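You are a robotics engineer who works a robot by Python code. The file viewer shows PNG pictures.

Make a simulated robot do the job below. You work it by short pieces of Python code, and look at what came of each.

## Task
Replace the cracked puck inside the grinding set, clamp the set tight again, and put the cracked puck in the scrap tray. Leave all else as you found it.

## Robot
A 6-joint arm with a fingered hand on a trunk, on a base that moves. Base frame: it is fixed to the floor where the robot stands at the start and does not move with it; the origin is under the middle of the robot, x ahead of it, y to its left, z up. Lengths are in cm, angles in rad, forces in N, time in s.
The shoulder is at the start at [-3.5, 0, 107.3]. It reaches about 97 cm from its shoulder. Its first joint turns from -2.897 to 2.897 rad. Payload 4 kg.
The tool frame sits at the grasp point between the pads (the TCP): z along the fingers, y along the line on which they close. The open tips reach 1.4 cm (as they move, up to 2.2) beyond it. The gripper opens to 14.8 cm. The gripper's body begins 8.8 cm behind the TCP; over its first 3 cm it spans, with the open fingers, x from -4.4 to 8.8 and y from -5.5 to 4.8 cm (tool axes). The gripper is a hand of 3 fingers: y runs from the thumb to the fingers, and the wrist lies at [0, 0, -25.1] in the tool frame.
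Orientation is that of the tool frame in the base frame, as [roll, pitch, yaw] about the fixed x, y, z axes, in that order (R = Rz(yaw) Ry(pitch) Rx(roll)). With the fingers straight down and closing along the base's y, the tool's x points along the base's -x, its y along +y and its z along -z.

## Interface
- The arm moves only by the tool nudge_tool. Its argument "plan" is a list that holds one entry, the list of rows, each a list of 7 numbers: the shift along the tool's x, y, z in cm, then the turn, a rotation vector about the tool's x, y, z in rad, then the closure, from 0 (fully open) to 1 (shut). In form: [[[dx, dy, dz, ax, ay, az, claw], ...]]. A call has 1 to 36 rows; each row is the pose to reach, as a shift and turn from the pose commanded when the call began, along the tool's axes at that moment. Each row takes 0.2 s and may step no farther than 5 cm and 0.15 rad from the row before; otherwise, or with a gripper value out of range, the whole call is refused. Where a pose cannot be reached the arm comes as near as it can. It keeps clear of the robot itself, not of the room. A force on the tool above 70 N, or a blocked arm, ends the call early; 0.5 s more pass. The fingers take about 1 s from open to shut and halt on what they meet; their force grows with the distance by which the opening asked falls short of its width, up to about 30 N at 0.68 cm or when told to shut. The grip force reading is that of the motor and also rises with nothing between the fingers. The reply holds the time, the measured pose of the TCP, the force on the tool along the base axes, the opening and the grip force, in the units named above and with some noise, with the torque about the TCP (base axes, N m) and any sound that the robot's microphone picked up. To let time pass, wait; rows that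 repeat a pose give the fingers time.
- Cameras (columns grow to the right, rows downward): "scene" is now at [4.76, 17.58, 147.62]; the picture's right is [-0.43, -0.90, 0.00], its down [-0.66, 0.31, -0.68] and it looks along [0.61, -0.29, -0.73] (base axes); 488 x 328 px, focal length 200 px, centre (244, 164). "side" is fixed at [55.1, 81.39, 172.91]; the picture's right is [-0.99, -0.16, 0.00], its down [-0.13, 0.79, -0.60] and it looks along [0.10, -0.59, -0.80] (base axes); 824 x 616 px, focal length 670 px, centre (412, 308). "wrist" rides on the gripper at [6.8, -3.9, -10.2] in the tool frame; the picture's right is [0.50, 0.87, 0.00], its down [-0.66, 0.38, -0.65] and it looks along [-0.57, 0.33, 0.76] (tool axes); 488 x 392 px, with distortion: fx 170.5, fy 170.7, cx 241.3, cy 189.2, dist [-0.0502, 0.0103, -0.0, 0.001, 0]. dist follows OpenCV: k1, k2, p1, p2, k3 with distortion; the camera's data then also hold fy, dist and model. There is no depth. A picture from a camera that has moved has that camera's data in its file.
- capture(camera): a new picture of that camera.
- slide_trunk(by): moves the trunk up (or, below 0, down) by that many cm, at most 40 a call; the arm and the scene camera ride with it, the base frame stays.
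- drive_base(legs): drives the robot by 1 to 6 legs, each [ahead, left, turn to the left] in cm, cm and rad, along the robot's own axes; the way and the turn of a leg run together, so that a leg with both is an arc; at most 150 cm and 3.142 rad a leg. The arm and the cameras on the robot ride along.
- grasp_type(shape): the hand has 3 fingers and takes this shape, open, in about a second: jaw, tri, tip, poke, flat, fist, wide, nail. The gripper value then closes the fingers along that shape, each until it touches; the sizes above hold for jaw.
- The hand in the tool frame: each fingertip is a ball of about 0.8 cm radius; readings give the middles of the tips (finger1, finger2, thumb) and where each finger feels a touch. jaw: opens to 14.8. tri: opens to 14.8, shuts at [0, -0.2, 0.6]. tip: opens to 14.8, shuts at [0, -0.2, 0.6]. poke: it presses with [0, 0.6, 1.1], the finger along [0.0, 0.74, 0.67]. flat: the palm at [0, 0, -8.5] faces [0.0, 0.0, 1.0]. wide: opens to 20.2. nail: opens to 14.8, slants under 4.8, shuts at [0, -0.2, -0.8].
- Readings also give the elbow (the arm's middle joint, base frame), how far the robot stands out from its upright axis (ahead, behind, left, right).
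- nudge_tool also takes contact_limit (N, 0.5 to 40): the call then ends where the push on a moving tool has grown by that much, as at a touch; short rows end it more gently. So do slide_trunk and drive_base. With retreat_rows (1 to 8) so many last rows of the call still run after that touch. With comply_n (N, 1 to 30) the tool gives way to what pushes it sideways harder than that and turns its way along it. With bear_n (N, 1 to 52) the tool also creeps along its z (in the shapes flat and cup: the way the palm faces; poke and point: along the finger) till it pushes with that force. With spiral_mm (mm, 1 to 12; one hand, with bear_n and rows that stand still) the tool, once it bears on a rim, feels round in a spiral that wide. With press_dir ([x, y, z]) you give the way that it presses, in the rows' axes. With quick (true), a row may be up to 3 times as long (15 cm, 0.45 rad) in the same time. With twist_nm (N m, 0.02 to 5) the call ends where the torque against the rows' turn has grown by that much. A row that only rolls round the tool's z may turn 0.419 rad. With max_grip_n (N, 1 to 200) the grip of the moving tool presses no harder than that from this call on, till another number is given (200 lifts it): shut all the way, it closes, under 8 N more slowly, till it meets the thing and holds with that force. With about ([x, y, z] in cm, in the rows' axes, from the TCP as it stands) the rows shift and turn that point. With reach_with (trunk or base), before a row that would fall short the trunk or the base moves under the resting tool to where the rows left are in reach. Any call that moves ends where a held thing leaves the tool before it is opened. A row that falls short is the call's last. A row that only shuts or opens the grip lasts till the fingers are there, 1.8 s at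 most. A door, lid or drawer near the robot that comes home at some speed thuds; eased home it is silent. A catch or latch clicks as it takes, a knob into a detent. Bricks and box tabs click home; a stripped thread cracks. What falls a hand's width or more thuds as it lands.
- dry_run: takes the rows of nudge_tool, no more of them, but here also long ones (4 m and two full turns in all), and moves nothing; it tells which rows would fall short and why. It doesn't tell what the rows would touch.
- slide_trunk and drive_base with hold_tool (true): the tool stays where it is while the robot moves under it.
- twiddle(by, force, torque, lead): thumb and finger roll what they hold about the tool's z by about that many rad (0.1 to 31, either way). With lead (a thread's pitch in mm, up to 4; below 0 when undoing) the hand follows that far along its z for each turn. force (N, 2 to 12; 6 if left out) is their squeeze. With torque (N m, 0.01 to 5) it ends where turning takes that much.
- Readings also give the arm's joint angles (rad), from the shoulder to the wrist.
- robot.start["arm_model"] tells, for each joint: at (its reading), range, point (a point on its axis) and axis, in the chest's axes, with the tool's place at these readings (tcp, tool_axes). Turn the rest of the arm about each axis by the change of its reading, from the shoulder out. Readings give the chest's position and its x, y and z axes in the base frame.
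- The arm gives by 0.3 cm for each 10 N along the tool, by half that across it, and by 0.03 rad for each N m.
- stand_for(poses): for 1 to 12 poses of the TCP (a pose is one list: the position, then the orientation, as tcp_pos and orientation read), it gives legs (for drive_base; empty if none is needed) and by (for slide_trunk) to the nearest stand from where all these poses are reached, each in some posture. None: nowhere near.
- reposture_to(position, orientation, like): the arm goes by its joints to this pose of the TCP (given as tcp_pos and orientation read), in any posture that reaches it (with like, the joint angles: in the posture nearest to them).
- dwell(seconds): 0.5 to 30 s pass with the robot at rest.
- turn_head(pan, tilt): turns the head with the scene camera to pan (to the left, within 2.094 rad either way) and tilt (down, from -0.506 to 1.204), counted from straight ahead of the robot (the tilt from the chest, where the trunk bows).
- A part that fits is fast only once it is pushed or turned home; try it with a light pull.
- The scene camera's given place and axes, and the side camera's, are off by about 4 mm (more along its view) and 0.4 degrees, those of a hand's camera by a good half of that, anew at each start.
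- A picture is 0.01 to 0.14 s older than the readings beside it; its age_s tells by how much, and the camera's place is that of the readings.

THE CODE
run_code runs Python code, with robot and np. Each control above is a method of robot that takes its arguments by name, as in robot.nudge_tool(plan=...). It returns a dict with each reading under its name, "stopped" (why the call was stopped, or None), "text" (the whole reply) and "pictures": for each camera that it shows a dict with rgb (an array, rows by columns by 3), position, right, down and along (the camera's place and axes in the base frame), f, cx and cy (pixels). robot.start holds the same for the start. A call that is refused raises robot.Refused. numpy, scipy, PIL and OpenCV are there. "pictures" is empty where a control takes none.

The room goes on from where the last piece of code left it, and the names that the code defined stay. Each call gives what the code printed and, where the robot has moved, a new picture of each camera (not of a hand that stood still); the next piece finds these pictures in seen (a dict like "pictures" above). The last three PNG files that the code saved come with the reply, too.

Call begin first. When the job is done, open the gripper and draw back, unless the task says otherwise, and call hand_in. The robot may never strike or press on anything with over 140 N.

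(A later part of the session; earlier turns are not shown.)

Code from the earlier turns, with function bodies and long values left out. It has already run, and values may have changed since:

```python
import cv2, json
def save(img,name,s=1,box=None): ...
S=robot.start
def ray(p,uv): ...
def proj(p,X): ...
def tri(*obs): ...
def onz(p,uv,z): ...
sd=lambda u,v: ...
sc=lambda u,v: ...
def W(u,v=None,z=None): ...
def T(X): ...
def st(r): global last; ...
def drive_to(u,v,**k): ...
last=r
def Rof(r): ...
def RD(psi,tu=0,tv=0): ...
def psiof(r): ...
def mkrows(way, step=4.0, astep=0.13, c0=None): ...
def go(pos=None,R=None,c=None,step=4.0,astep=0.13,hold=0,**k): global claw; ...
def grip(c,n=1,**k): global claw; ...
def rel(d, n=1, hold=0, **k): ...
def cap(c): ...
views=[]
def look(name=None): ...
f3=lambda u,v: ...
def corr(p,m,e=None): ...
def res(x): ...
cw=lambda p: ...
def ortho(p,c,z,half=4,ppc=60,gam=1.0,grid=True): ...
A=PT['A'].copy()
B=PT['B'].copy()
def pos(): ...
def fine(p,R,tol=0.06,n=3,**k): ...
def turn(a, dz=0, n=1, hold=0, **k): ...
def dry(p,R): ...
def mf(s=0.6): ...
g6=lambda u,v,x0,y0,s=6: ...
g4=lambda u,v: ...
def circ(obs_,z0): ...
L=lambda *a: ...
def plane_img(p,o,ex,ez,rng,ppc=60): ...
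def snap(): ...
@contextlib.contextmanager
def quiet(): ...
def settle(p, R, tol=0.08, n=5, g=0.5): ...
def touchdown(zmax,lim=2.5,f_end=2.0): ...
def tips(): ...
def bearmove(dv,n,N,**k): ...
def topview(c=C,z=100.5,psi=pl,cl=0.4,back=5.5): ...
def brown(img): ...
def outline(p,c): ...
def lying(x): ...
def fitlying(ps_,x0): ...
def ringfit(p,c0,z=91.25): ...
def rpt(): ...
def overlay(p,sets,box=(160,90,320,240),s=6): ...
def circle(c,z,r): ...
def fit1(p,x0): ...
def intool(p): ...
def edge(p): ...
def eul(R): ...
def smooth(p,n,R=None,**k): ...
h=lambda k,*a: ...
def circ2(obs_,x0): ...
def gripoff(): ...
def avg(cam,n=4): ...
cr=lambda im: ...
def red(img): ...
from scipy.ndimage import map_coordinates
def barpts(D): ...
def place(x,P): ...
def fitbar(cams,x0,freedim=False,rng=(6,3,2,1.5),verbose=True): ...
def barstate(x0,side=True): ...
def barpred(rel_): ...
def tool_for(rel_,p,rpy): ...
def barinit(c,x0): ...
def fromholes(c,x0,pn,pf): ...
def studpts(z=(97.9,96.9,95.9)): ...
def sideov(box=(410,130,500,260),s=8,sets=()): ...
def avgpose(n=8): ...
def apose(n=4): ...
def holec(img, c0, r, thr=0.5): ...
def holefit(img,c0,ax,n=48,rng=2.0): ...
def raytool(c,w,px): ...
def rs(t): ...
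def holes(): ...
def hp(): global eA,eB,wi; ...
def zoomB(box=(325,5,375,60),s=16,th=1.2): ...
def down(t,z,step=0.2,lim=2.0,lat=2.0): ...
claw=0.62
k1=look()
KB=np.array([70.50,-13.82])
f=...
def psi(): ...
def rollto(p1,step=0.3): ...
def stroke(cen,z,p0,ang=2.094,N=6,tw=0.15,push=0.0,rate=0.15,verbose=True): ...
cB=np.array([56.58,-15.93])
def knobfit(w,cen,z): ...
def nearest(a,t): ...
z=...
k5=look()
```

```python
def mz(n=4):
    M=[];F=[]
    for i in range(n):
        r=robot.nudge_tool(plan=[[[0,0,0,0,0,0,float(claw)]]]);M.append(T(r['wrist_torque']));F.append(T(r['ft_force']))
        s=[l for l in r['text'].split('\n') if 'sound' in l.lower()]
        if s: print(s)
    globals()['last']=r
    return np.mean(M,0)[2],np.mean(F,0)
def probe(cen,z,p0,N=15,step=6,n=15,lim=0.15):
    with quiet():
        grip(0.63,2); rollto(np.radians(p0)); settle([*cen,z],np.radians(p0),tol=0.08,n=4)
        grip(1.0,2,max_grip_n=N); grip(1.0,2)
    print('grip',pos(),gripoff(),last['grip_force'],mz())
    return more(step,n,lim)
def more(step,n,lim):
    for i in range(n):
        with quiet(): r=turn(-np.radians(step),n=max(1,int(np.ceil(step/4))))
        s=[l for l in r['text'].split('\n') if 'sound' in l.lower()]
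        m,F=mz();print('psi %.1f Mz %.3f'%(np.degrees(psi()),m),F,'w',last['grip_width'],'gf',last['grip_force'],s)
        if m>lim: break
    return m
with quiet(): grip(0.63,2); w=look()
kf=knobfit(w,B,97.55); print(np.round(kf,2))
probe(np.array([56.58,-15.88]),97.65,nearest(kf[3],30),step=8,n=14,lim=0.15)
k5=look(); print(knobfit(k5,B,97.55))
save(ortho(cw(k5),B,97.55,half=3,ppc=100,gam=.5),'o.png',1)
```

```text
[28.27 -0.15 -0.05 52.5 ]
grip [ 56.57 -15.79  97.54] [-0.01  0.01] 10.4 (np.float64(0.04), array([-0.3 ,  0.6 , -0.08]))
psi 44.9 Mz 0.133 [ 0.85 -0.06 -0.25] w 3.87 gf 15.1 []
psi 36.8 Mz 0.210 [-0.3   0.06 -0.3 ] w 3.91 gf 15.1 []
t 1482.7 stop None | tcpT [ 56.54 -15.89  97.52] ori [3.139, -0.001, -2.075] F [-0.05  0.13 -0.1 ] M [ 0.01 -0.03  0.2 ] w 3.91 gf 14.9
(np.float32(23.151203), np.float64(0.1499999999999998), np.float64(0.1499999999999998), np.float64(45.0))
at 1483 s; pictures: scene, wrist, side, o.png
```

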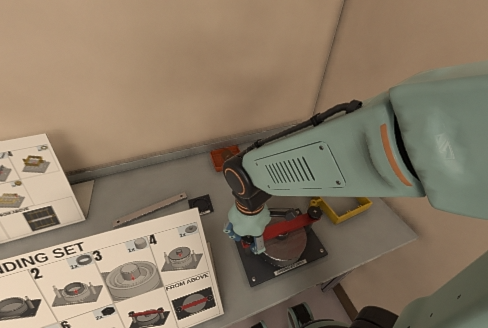

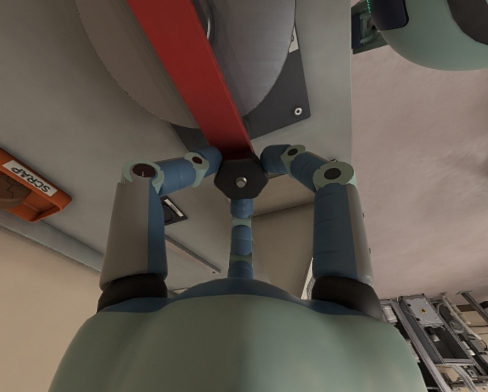

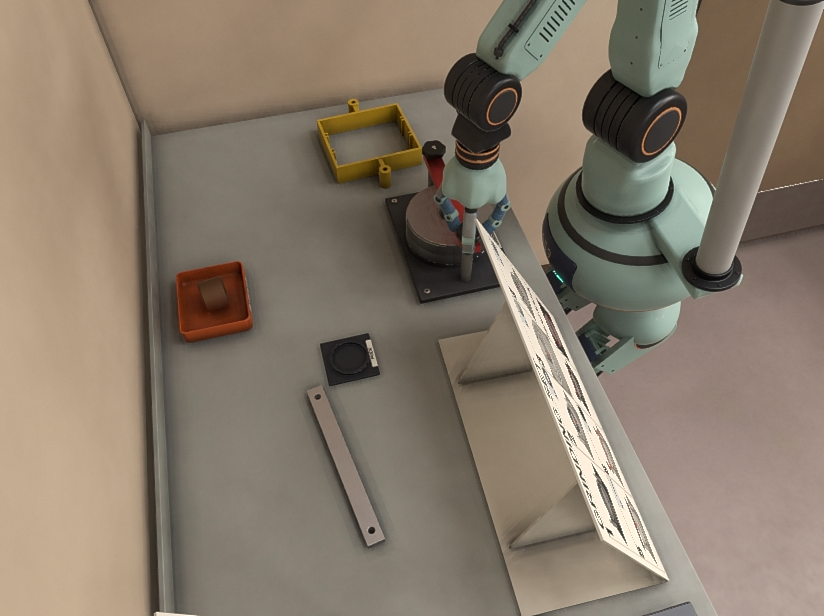

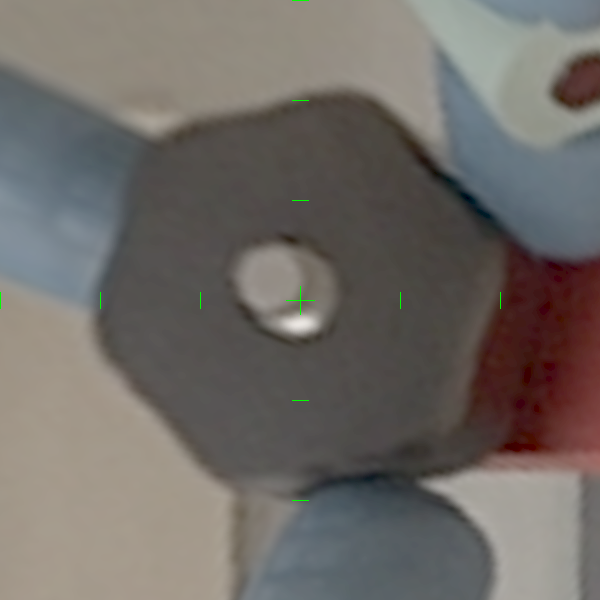

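```python
with quiet(): turn(np.radians(7),n=2)
print(mz())
grip(0.63,2)
for p_ in (40,-15):
    with quiet(): rollto(np.radians(p_)); w=look()
    print(p_,np.round(knobfit(w,B,97.55),2))
a=S['pictures']['scene']['rgb'] if 'pictures' in S else S['scene']['rgb']
save(a,'sc.png',3)
save(ortho(cw(w),B,97.55,half=3,ppc=100,gam=.5),'o.png',1)
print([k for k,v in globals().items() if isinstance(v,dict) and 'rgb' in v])
```

```text
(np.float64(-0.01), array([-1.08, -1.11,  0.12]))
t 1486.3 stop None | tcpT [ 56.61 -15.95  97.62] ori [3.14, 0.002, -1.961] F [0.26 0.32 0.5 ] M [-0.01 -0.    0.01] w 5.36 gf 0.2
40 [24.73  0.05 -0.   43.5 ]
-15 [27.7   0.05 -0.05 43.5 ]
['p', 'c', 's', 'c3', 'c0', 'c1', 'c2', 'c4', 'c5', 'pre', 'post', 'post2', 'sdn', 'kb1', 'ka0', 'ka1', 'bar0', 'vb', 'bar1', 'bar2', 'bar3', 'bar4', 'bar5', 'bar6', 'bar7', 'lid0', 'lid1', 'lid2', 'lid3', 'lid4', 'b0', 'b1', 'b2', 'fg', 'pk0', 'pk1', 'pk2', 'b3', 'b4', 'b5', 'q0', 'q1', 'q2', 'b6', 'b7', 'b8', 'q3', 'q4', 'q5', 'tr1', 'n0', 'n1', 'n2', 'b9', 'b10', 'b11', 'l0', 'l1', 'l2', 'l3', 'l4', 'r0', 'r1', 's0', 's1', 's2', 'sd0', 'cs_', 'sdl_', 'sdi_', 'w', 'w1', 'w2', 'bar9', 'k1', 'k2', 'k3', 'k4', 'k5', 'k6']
at 1489 s; pictures: scene, wrist, side, sc.png, o.png
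```

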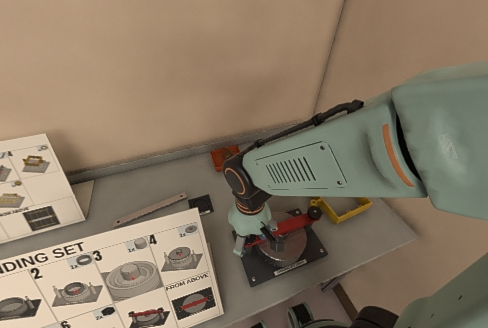

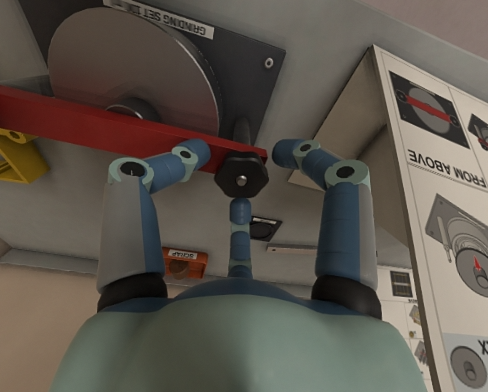

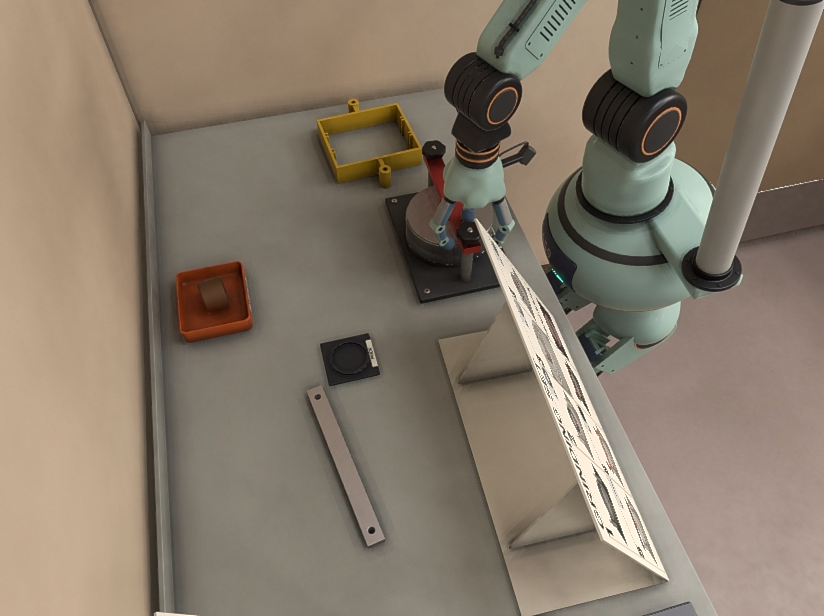

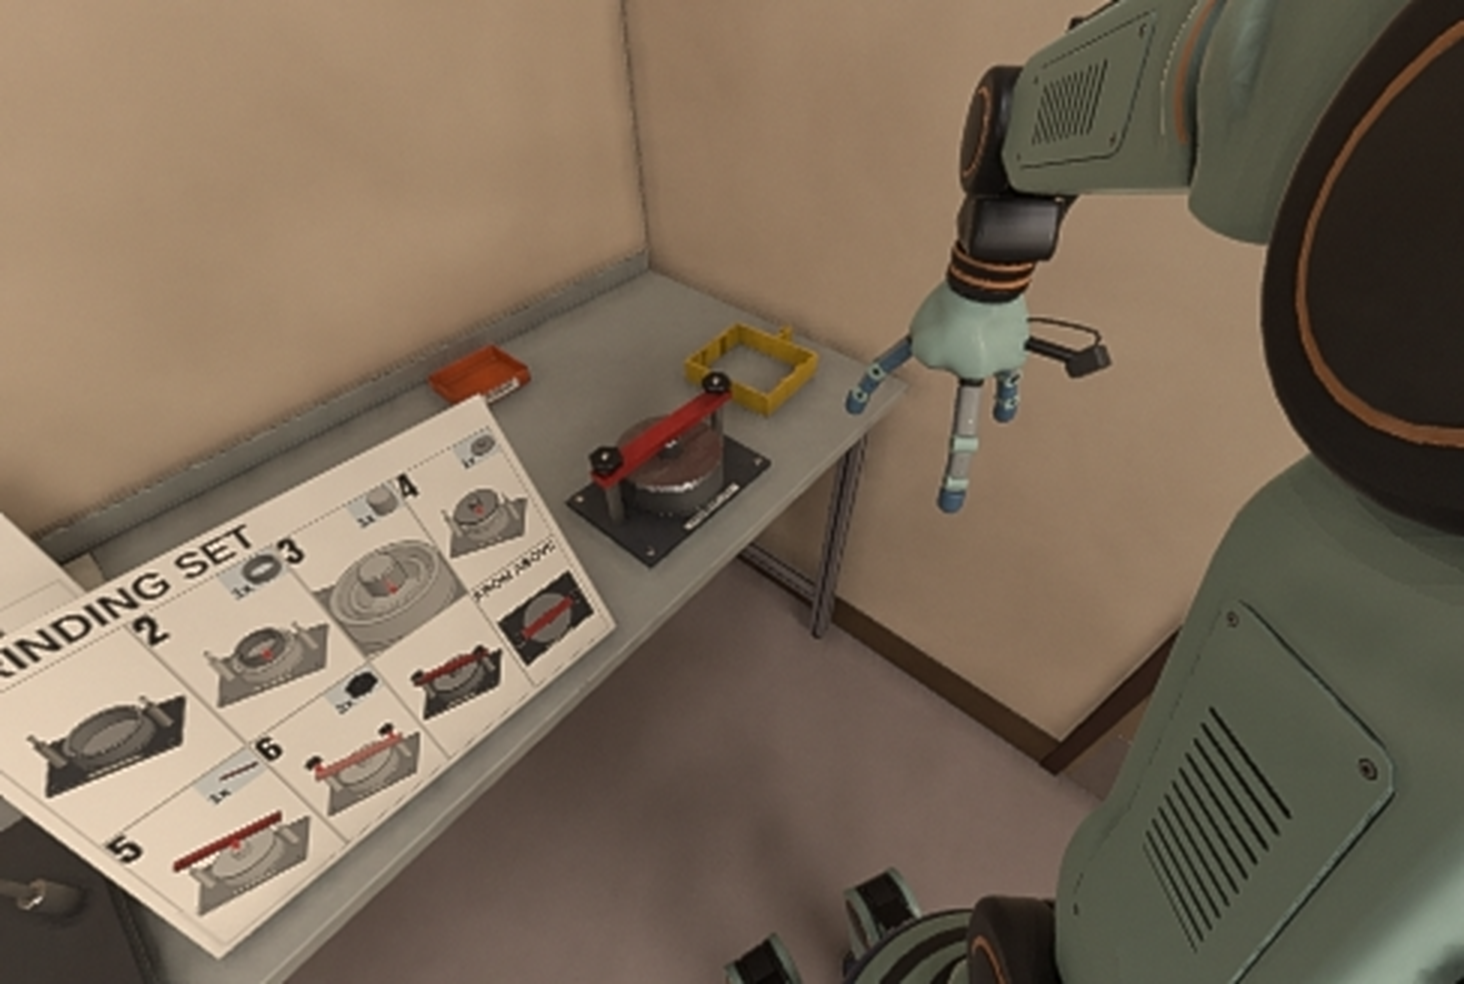

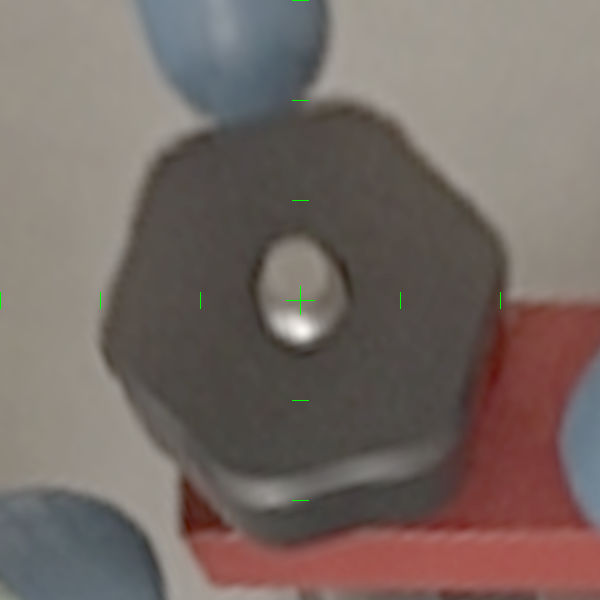

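```python
smooth(pos()+[0,0,5.5],10)
cA=np.array([56.60,-35.88])
go([*cA,103],np.radians(-15)); go([*cA,99.8],np.radians(-15)); settle([*cA,97.85],np.radians(-15)); mf()
z=97.8; tot=0
for i in range(6):
    with quiet(): grip(0.63,2); w=look()
    kf=knobfit(w,A,z-.05); p0=nearest(kf[3],20); print('knob',np.round(kf,2),'p0',p0)
    r,g=stroke(cA,z,np.radians(p0),N=8,tw=0.12); z=max(97.65,z-0.04)
    if r['stopped']: break
print(mz())
k5=look(); k5['rgb']=avg('wrist',3); print(knobfit(k5,A,97.55))
save(ortho(cw(k5),A,97.55,half=3,ppc=100,gam=.5),'o.png',1)
```

```text
t 1491.3 stop None | tcpT [ 56.66 -15.94 103.11] ori [3.14, 0.003, -2.982] F [-0.5   0.11  0.5 ] M [ 0.02 -0.02  0.04] w 5.35 gf 0.1
t 1492.8 stop None | tcpT [ 56.7  -36.14 103.17] ori [3.133, 0.0, -2.98] F [ 0.36 -0.16 -0.1 ] M [-0.01 -0.    0.03] w 5.35 gf 0.0
t 1493.5 stop None | tcpT [ 56.43 -35.58  99.81] ori [-3.135, -0.005, -2.981] F [ 0.06  0.63 -1.  ] M [ 0.01 -0.    0.03] w 5.35 gf 0.0
  pos [ 56.69 -36.    97.72] meanF [-0.1  -0.06 -0.14] M [ 0.01  0.02 -0.01]
knob [26.27 -0.   -0.1  52.5 ] p0 -7.499999999999993
t 1506 turned 120 psi -128 pos [ 56.53 -35.72  97.79] off [0.09 0.13] F0 [-1.1  -2.68  0.15] F [ 0.95  3.48 -0.21] Mz -0.03 0.07 w 3.41 gf 7.9 None []
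knob [21.24 -0.1  -0.15 55.5 ] p0 -4.5
t 1516 turned 120 psi -125 pos [ 56.58 -35.98  97.68] off [0.13 0.05] F0 [-0.4  -0.6   0.09] F [ 1.38  3.62 -0.15] Mz 0.00 0.04 w 3.61 gf 8.5 None []
knob [24.02  0.05  0.1   0.  ] p0 0.0
t 1527 turned 120 psi -120 pos [ 56.64 -35.89  97.49] off [0.11 0.07] F0 [-0.29 -0.01 -0.02] F [0.88 2.98 0.23] Mz -0.02 0.02 w 3.65 gf 8.1 None []
knob [23.64  0.05  0.1   3.  ] p0 3.0000000000000004
t 1537 turned 105 psi -102 pos [ 56.56 -35.92  97.56] off [-0.01  0.01] F0 [-0.24 -0.27  0.34] F [-0.15  0.97 -0.29] Mz 0.01 0.12 w 3.68 gf 8.6 stopped in row 13: the torque grew by the amount asked; the commanded pose is now the measured one []
(np.float64(0.1375), array([0.06, 1.54, 0.78]))
t 1539.1 stop None | tcpT [ 56.57 -35.91  97.56] ori [3.14, 0.0, 1.787] F [ 0.35  2.48 -0.1 ] M [-0.02 -0.02  0.13] w 3.71 gf 8.3
(np.float32(25.462463), np.float64(-1.1102230246251565e-16), np.float64(-0.0500000000000001), np.float64(24.000000000000004))
at 1539 s; pictures: scene, wrist, side, o.png
```

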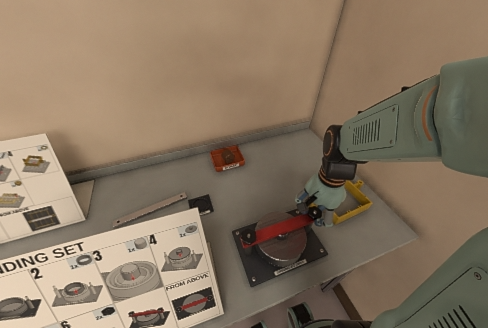

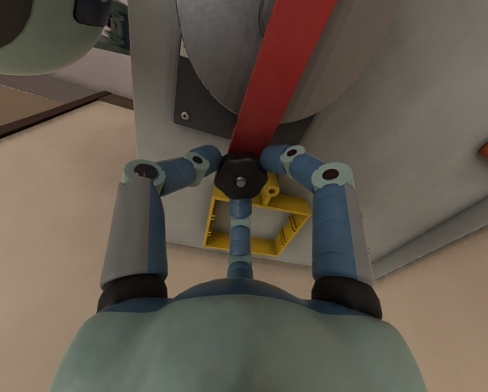

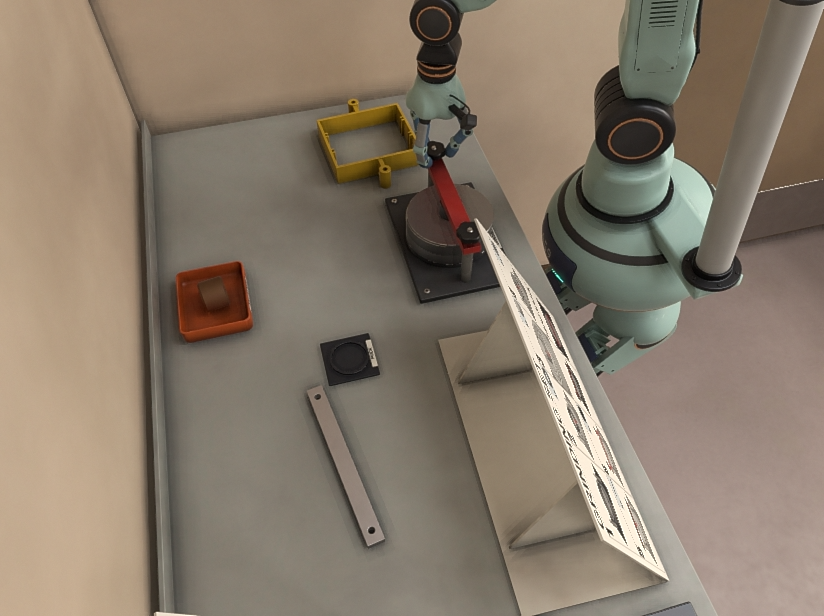

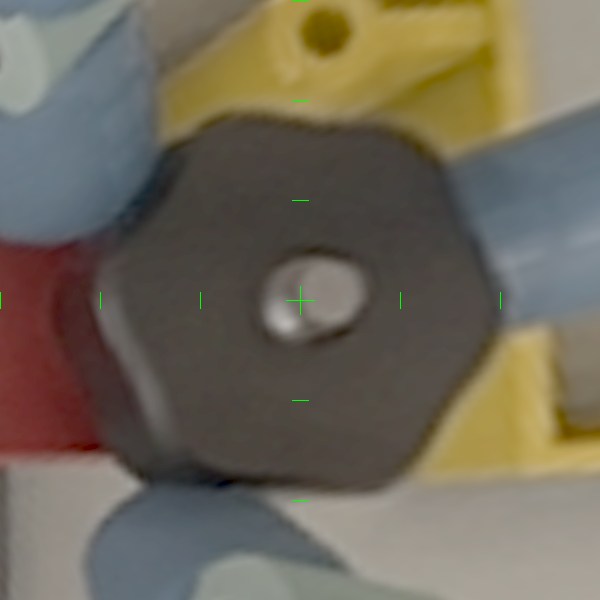

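```python
with quiet(): turn(np.radians(5),n=2); grip(0.63,2); rollto(np.radians(-36)); w=look()
kf=knobfit(w,A,97.55); print(np.round(kf,2))
probe(np.array([56.60,-35.88]),97.6,nearest(kf[3],-30),N=24,step=4,n=12,lim=0.30)
w=look(); print(np.round(knobfit(w,A,97.55),2))
with quiet(): turn(np.radians(7),n=2)
print(mz())
grip(0.63,2); w=look(); print(np.round(knobfit(w,A,97.55),2))
save(ortho(cw(w),A,97.55,half=3,ppc=100,gam=.5),'o.png',1)
```

```text
[27.74 -0.05 -0.1  25.5 ]
grip [ 56.41 -35.93  97.49] [ 0.22 -0.07] 17.1 (np.float64(-0.0425), array([-0.65, -0.09,  0.23]))
psi -38.2 Mz 0.092 [-1.59 -1.04  0.03] w 3.74 gf 23.4 []
psi -42.2 Mz 0.165 [-0.7   0.21 -2.4 ] w 3.74 gf 24.2 []
psi -46.1 Mz 0.190 [ 2.15 -1.44 -0.22] w 3.74 gf 24.0 []
psi -50.3 Mz 0.210 [ 2.89 -0.95 -0.7 ] w 3.74 gf 23.9 []
psi -54.2 Mz 0.188 [ 0.69 -0.42 -0.3 ] w 3.72 gf 23.8 []
psi -58.3 Mz 0.220 [-0.18  0.03 -0.72] w 3.72 gf 24.3 []
psi -61.9 Mz 0.237 [-0.26 -0.1  -3.37] w 3.71 gf 23.8 []
psi -66.0 Mz 0.255 [ 2.02  2.6  -1.48] w 3.71 gf 24.3 []
psi -70.1 Mz 0.283 [ 0.68  3.09 -0.82] w 3.71 gf 23.9 []
psi -73.8 Mz 0.300 [ 0.23  0.8  -0.48] w 3.73 gf 24.3 []
psi -78.0 Mz 0.283 [ 0.61  2.74 -0.3 ] w 3.71 gf 23.8 []
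psi -81.8 Mz 0.323 [-0.27  0.67 -0.73] w 3.71 gf 24.4 []
t 1572.8 stop None | tcpT [ 56.56 -35.87  97.66] ori [3.138, -0.001, 2.138] F [ 0.2   0.68 -1.  ] M [0.01 0.03 0.35] w 3.71 gf 24.1
[25.41 -0.1  -0.15 46.5 ]
(np.float64(-0.035), array([-0.55,  2.31, -0.7 ]))
t 1577.1 stop None | tcpT [ 56.5  -35.95  97.68] ori [3.141, 0.003, 2.244] F [-0.81  0.15 -0.2 ] M [-0.03  0.   -0.02] w 5.67 gf 0.1
t 1577.6 stop None | tcpT [ 56.49 -35.94  97.68] ori [3.141, 0.003, 2.244] F [-0.21 -0.23  0.9 ] M [0.01 0.   0.  ] w 5.67 gf 0.0
[23.3   0.1  -0.15 46.5 ]
at 1578 s; pictures: scene, wrist, side, o.png
```

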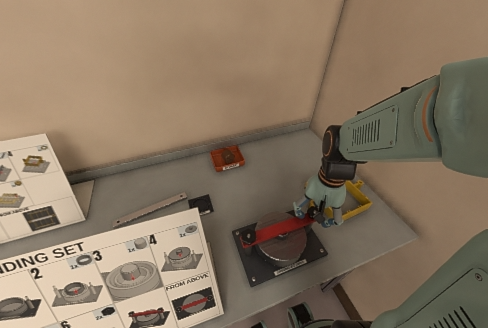

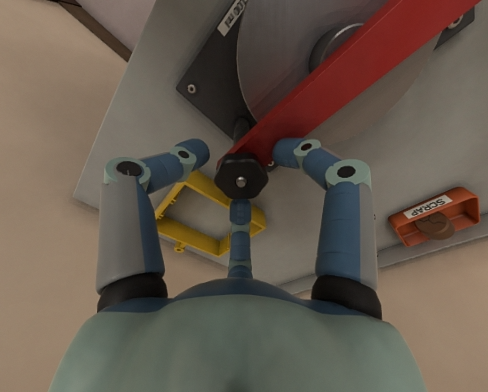

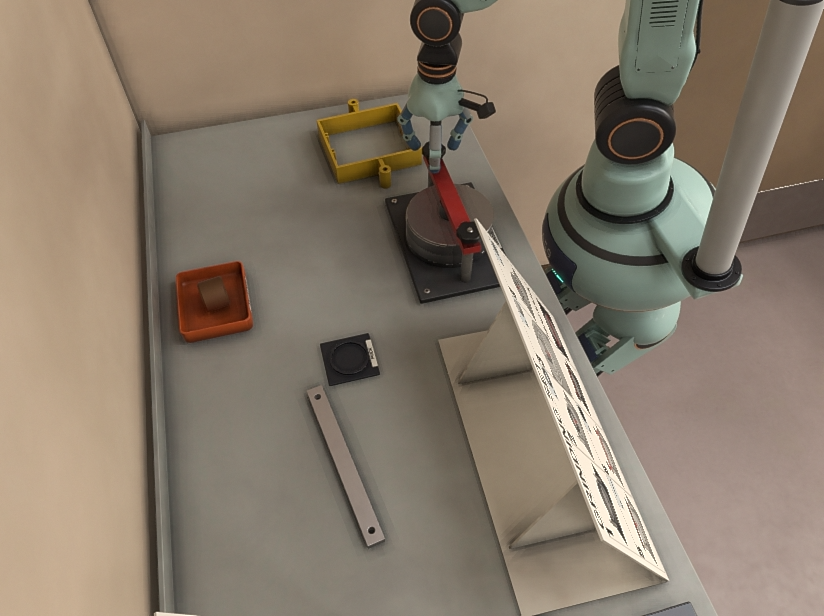

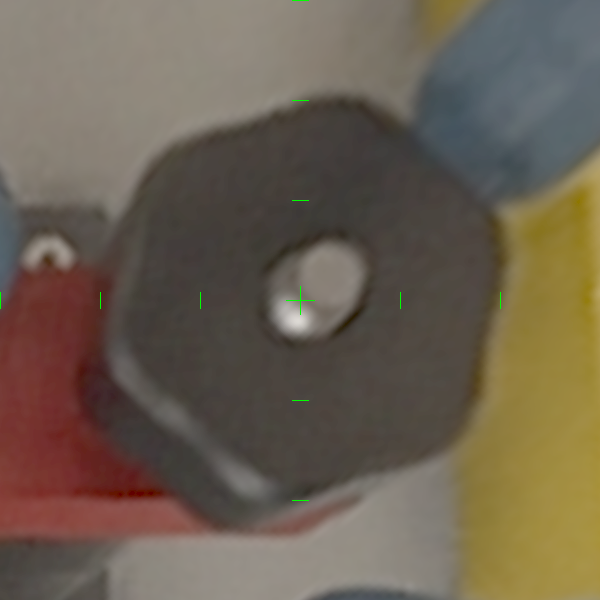

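```python
probe(np.array([56.58,-35.90]),97.6,-73.5,N=24,step=4,n=0,lim=0.3) if False else None
with quiet():
    rollto(np.radians(-73.5)); settle([56.58,-35.90,97.6],np.radians(-73.5),tol=0.08,n=4); grip(1.0,2,max_grip_n=24); grip(1.0,3)
print(gripoff(),mz())
for i in range(5):
    with quiet(): turn(np.radians(3.5),n=1)
    m,F=mz();print('psi %.1f Mz %.3f'%(np.degrees(psi()),m),F,last['grip_width'])
w=look(); print(np.round(knobfit(w,A,97.55),2))
more(4,10,0.31)
w=look(); print(np.round(knobfit(w,A,97.55),2))
```

```text
[0.19 0.07] (np.float64(-0.06249999999999999), array([-2.22,  1.33, -0.15]))
psi -70.2 Mz -0.140 [-0.31  0.22 -2.33] 3.67
psi -67.0 Mz -0.250 [ 2.09 -1.14  0.68] 3.65
psi -63.0 Mz -0.145 [ 2.56 -2.17 -2.43] 3.52
psi -59.6 Mz -0.100 [ 2.48 -0.46 -2.25] 3.48
psi -56.2 Mz -0.172 [-0.09 -2.92 -2.67] 3.48
t 1595.1 stop None | tcpT [ 56.53 -35.88  97.71] ori [-3.14, -0.003, 2.584] F [-0.23 -3.19 -2.1 ] M [-0.03  0.05 -0.2 ] w 3.48 gf 24.2
[26.52  0.05 -0.05  1.5 ]
psi -59.8 Mz -0.145 [-0.34 -3.11 -0.47] w 3.51 gf 23.8 []
psi -63.8 Mz 0.062 [ 1.42 -4.32 -3.15] w 3.48 gf 24.2 []
psi -67.2 Mz 0.265 [-0.32 -2.6  -2.27] w 3.5 gf 23.6 []
psi -71.3 Mz 0.292 [ 2.22 -0.73  0.  ] w 3.56 gf 23.9 []
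psi -75.1 Mz 0.303 [0.22 0.06 0.25] w 3.56 gf 23.6 []
psi -79.2 Mz 0.325 [ 0.04 -0.1  -2.67] w 3.56 gf 23.9 []
t 1609.2 stop None | tcpT [ 56.48 -35.76  97.49] ori [-3.135, 0.0, 2.184] F [ 0.05  1.08 -2.5 ] M [0.02 0.07 0.32] w 3.56 gf 24.8
[24.71  0.15 -0.15 45.  ]
at 1609 s; pictures: scene, wrist, side
```

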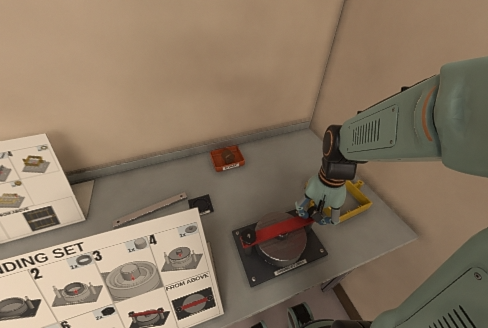

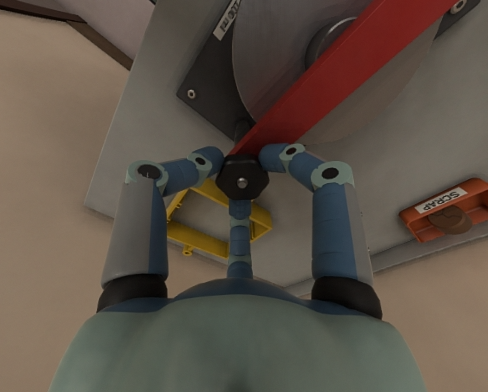

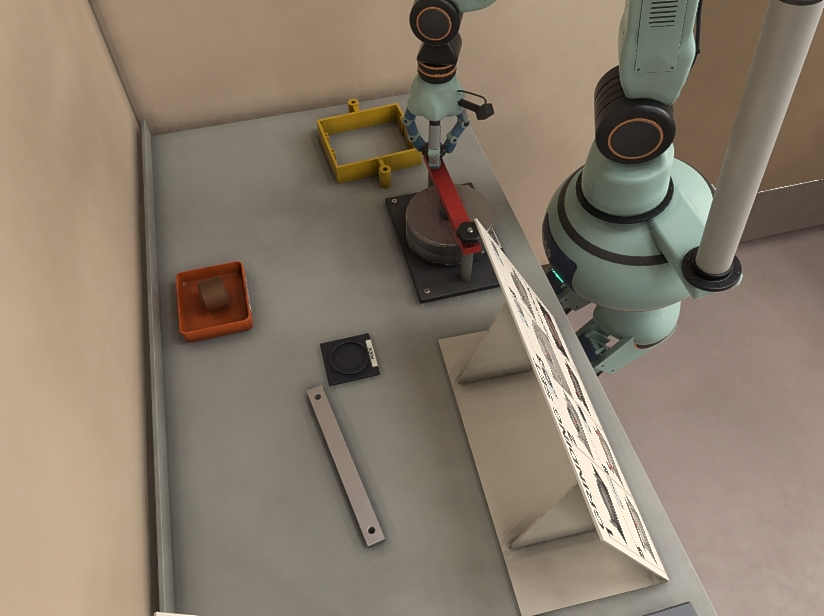

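```python
with quiet(): turn(np.radians(6),n=2)
print(mz())
def pull():
    mf(); z0=pos()[2]
    for i in range(4):
        with quiet(): rel([0,0,0.1],1)
        f=mf()
        if f[2]<-6: break
    print('pull',f[2],'rise',pos()[2]-z0)
    with quiet(): rel([0,0,-0.1*(i+1)],2)
pull()
grip(0.63,2); w=look(); print(np.round(knobfit(w,A,97.55),2))
smooth(pos()+[0,0,5.5],10)
go([56.58,-26,103.2],np.radians(-30));go([56.58,-15.88,103],np.radians(-16.5)); go([56.58,-15.88,99.8],np.radians(-16.5)); settle([56.58,-15.88,97.65],np.radians(-16.5)); mf()
w=look(); kf=knobfit(w,B,97.55); print(np.round(kf,2))
probe(np.array([56.58,-15.88]),97.6,nearest(kf[3],0),N=24,step=4,n=14,lim=0.31)
w=look(); print(np.round(knobfit(w,B,97.55),2))
```

```text
(np.float64(0.165), array([ 1.02,  3.79, -3.03]))
  pos [ 56.43 -35.78  97.5 ] meanF [ 0.3   3.04 -2.68] M [0.06 0.04 0.09]
  pos [ 56.27 -35.94  97.67] meanF [ 1.01  2.94 -5.43] M [ 0.03  0.04 -0.03]
  pos [ 56.29 -35.94  97.7 ] meanF [-0.25  0.8  -8.78] M [ 0.02  0.07 -0.03]
pull -8.78 rise 0.20000000000000284
t 1617.5 stop None | tcpT [ 56.4  -35.77  97.46] ori [-3.141, 0.0, 2.277] F [0.73 0.66 0.3 ] M [-0.02  0.05 -0.01] w 5.47 gf 0.1
t 1618.0 stop None | tcpT [ 56.39 -35.76  97.46] ori [-3.141, 0.0, 2.277] F [-0.54 -0.96 -0.1 ] M [0. 0. 0.] w 5.47 gf 0.1
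[22.53  0.1  -0.25 45.  ]
t 1620.4 stop None | tcpT [ 56.43 -35.87 103.41] ori [-3.141, 0.002, 2.277] F [ 0.34  0.51 -0.4 ] M [-0.01  0.    0.  ] w 5.46 gf 0.1
t 1622.0 stop None | tcpT [ 56.58 -26.04 102.98] ori [-3.141, -0.003, 3.048] F [ 0.18 -0.08  0.3 ] M [-0.01 -0.   -0.02] w 5.46 gf 0.1
t 1623.1 stop None | tcpT [ 56.62 -15.82 102.85] ori [-3.139, 0.003, -3.009] F [ 0.41 -0.07  0.7 ] M [ 0.    0.01 -0.04] w 5.46 gf 0.1
t 1623.8 stop None | tcpT [ 56.65 -15.87  99.89] ori [-3.141, 0.002, -3.01] F [ 0.26  0.1  -0.5 ] M [-0.02  0.01  0.  ] w 5.46 gf 0.1
  pos [ 56.67 -16.01  97.77] meanF [0.31 0.22 0.42] M [ 0.01  0.02 -0.03]
t 1628.0 stop None | tcpT [ 56.67 -16.01  97.77] ori [3.14, 0.0, -3.007] F [-0.86  1.26  0.2 ] M [-0.01  0.   -0.02] w 5.46 gf 0.0
[29.47  0.05 -0.1  43.5 ]
grip [ 56.49 -15.91  97.56] [0.17 0.03] 23.7 (np.float64(0.0), array([-2.91,  0.24,  0.35]))
psi -20.3 Mz 0.083 [-2.29  1.12 -0.05] w 3.71 gf 24.2 []
psi -24.3 Mz 0.190 [0.61 0.33 0.15] w 3.71 gf 24.5 []
psi -28.3 Mz 0.223 [-0.14 -0.02 -0.4 ] w 3.7 gf 23.7 []
psi -32.0 Mz 0.193 [-0.34 -0.64 -0.33] w 3.7 gf 23.9 []
psi -36.0 Mz 0.237 [-0.23  0.35  0.23] w 3.7 gf 24.1 []
psi -40.1 Mz 0.247 [-0.18 -0.03 -0.1 ] w 3.7 gf 24.7 []
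psi -43.8 Mz 0.260 [-2.29  0.82  0.08] w 3.7 gf 24.1 []
psi -47.7 Mz 0.280 [-0.02 -0.05  0.32] w 3.7 gf 23.5 []
psi -51.7 Mz 0.268 [-0.05 -0.36  0.2 ] w 3.69 gf 24.4 []
psi -55.7 Mz 0.320 [-0.48 -2.28 -0.23] w 3.73 gf 23.5 []
t 1653.1 stop None | tcpT [ 56.48 -15.89  97.58] ori [-3.136, 0.0, 2.593] F [-0.76 -2.4   0.1 ] M [-0.03 -0.02  0.3 ] w 3.73 gf 24.1
[28.71 -0.1  -0.05 13.5 ]
at 1653 s; pictures: scene, wrist, side
```

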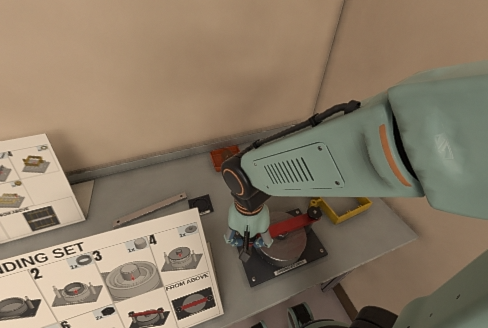

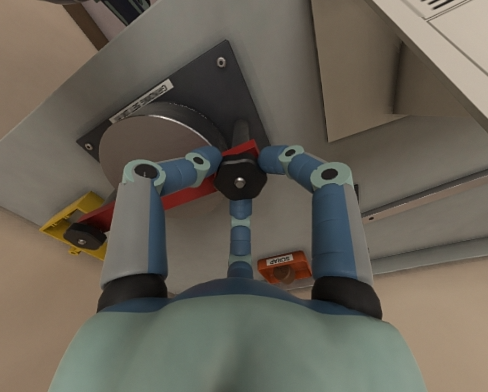

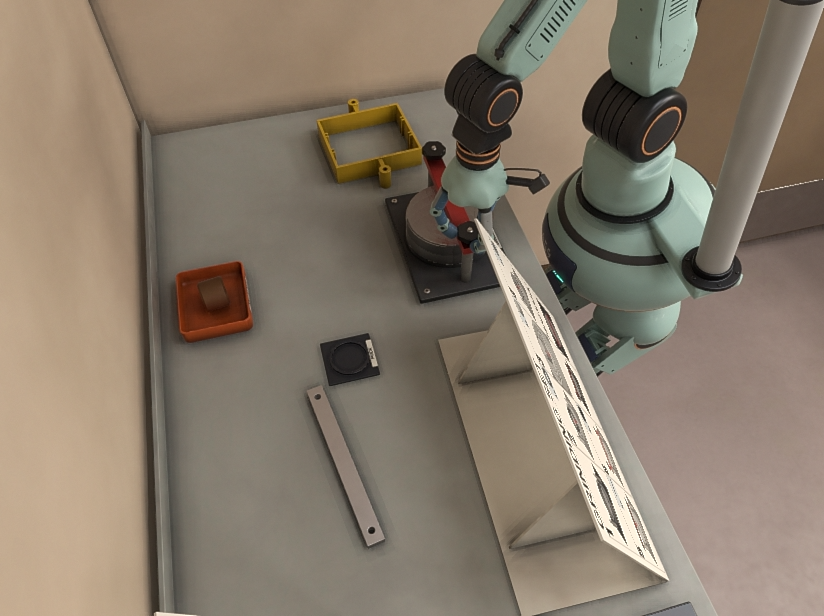

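```python
more(3,1,0.4)
with quiet(): turn(np.radians(8),n=2)
print(mz()); pull()
grip(0.6,2); w=look(); print(np.round(knobfit(w,B,97.55),2))
smooth(pos()+[0,0,6],10)
def info(v):
    x=T(v['R'][:,0]);return T(v['tcp']),round(np.degrees(np.arctan2(-x[1],-x[0])),1),T(v['R'][:,2])
for i,v in enumerate(views[:14]): print(i,*info(v))
ims=[cv2.resize(v['rgb'],None,fx=.8,fy=.8) for v in views[:12]]
save(np.vstack([np.hstack(ims[i:i+4]) for i in (0,4,8)]),'o.png',1)
```

```text
psi -58.8 Mz 0.320 [-2.43  0.08 -0.42] w 3.72 gf 23.8 []
(np.float64(-0.052500000000000005), array([-2.89,  1.85, -0.12]))
  pos [ 56.51 -15.77  97.59] meanF [-2.88  2.17  0.15] M [-0.01  0.04 -0.15]
  pos [ 56.55 -15.75  97.47] meanF [-2.17  3.37  0.19] M [ 0.01 -0.   -0.23]
  pos [ 56.53 -15.76  97.5 ] meanF [-0.54  2.37 -2.36] M [-0.03  0.01 -0.25]
  pos [ 56.54 -15.76  97.5 ] meanF [ 0.05  2.52 -1.98] M [-0.01  0.04 -0.23]
  pos [ 56.51 -15.74  97.58] meanF [ 0.03  0.35 -5.81] M [-0.03  0.01 -0.23]
pull -5.81 rise -0.010000000000005116
t 1664.1 stop None | tcpT [ 56.59 -15.84  97.59] ori [-3.134, 0.001, 2.67] F [ 0.09 -0.04 -0.1 ] M [ 0.04 -0.01  0.01] w 5.94 gf 0.1
t 1664.6 stop None | tcpT [ 56.59 -15.84  97.59] ori [-3.134, 0.001, 2.67] F [ 0.05 -0.13 -0.4 ] M [-0.02  0.01  0.  ] w 5.99 gf 0.0
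[25.96 -0.   -0.   15.  ]
t 1667.0 stop None | tcpT [ 56.67 -15.78 103.66] ori [-3.134, 0.001, 2.67] F [-0.88 -0.48  0.2 ] M [-0.01  0.    0.01] w 5.99 gf 0.0
0 [ 56.74 -35.2  103.69] -29.8 [-0.  0. -1.]
1 [ 56.58 -35.31 102.16] -120.3 [ 0.01  0.   -1.  ]
2 [ 56.7  -35.15 102.05] 150.3 [-0. -0. -1.]
3 [ 56.86 -24.9  102.94] -120.1 [-0.   -0.01 -1.  ]
4 [ 56.67 -15.44 102.08] -30.2 [-0. -0. -1.]
5 [ 56.74 -15.56 101.96] 40.2 [-0.  0. -1.]
6 [ 56.67 -15.91  97.76] -3.2 [-0. -0. -1.]
7 [ 56.63 -15.95  97.85] -3.5 [-0.01 -0.01 -1.  ]
8 [ 56.5  -15.86  98.54] 76.2 [ 0.   -0.01 -1.  ]
9 [ 56.64 -15.83 101.6 ] 76.2 [ 0.   -0.01 -1.  ]
10 [ 59.91 -16.99 104.02] -25.7 [-0.  0. -1.]
11 [ 70.56 -13.92  89.46] -25.8 [ 0.  0. -1.]
12 [ 56.77 -35.78 100.  ] -25.8 [ 0.  0. -1.]
13 [ 56.66 -35.87  97.98] 44.9 [ 0. -0. -1.]
at 1667 s; pictures: scene, wrist, side, o.png
```

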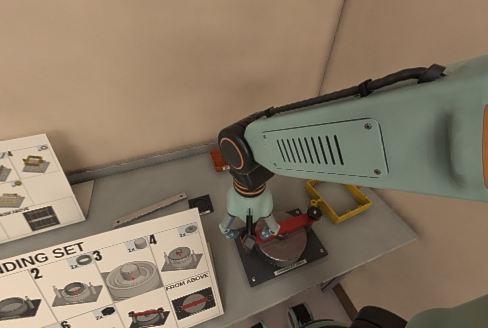

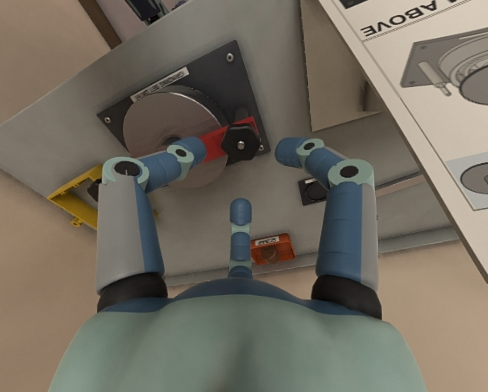

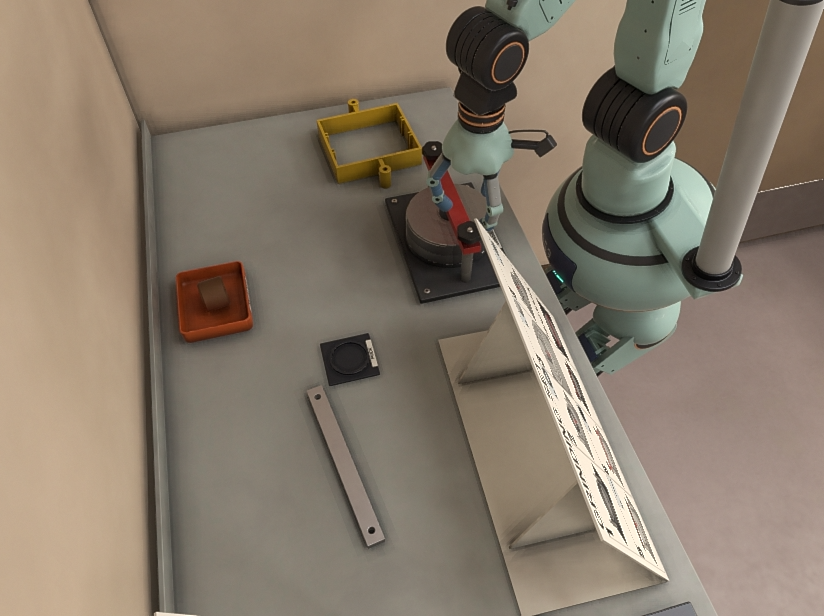

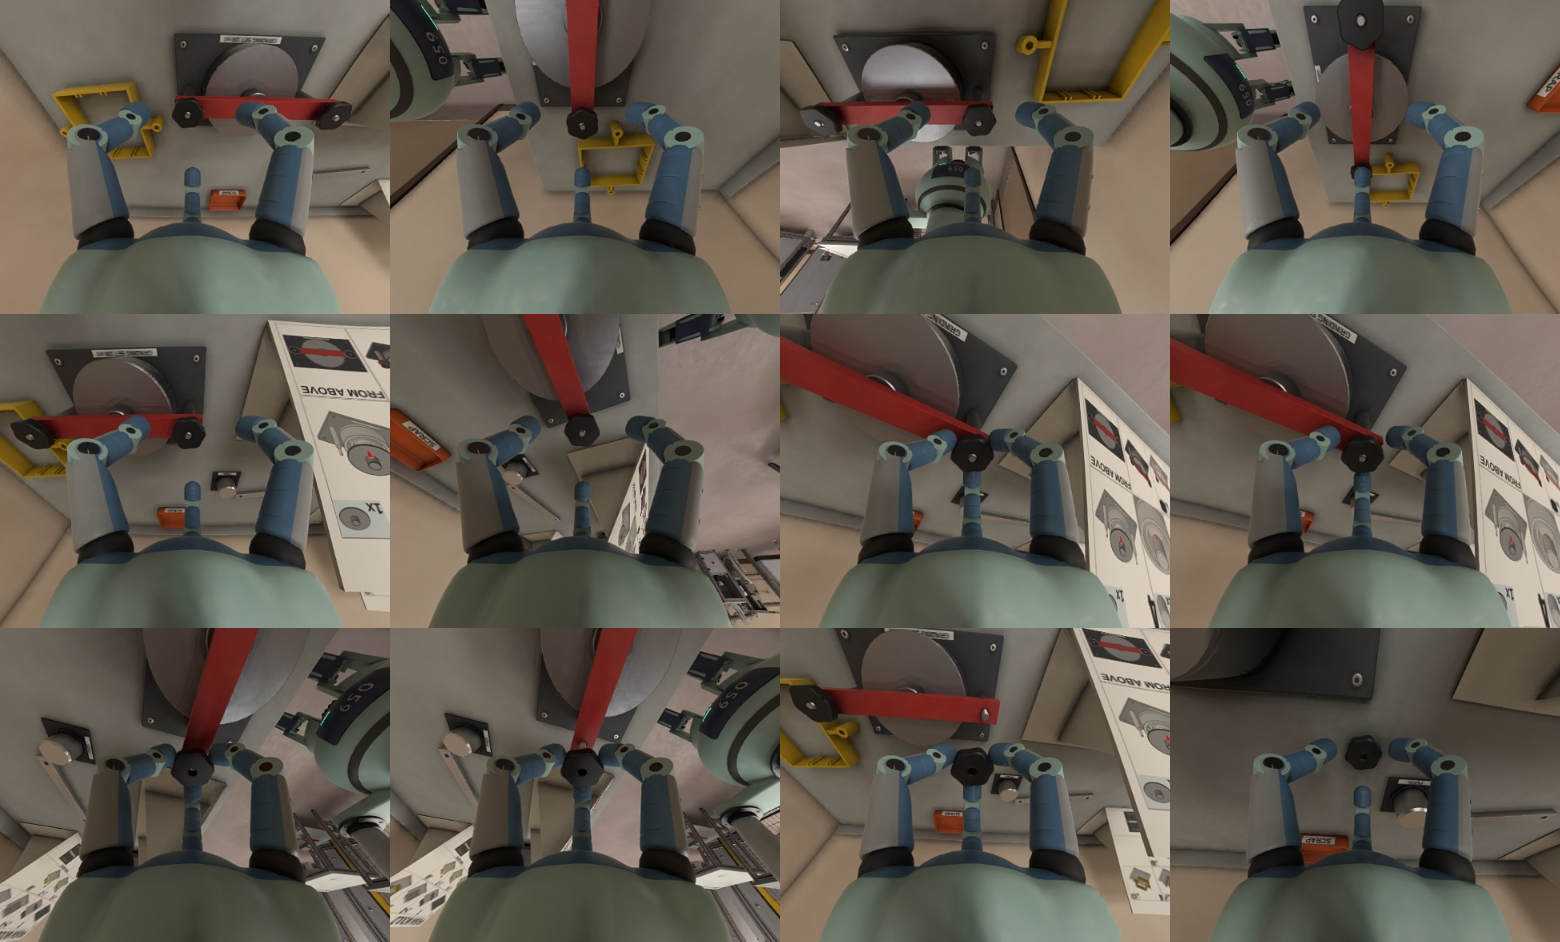

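```python
out=[]
for i,cen in ((0,A),(4,B)):
    v=views[i]; go(T(v['tcp'])+[0,0,0.5],v['R']); settle(T(v['tcp']),v['R'],tol=0.06)
    with quiet(): w=look()
    w['rgb']=avg('wrist',3)
    print(i,pos(),np.round(knobfit(v,cen,97.55),2),np.round(knobfit(w,cen,97.55),2))
    out.append(np.hstack([ortho(cw(k),cen,97.55,half=3,ppc=90,gam=.5) for k in (v,w)]))
save(np.vstack(out),'o.png',1)
```

```text
t 1668.5 stop None | tcpT [ 56.39 -35.3  103.81] ori [3.129, -0.008, 3.04] F [ 0.41 -0.3   0.5 ] M [ 0.03  0.02 -0.01] w 5.99 gf 0.1
0 [ 56.73 -35.22 103.68] [28.37  0.05 -0.1  36.  ] [28.47  0.1  -0.15 45.  ]
t 1673.8 stop None | tcpT [ 56.59 -15.27 102.9 ] ori [-3.137, 0.011, 3.037] F [ 0.23 -0.21  0.3 ] M [-0.04  0.02  0.01] w 5.99 gf 0.0
4 [ 56.69 -15.56 102.04] [28.18  0.15  0.05 34.5 ] [25.42  0.05  0.05 15.  ]
at 1677 s; pictures: scene, wrist, side, o.png
```

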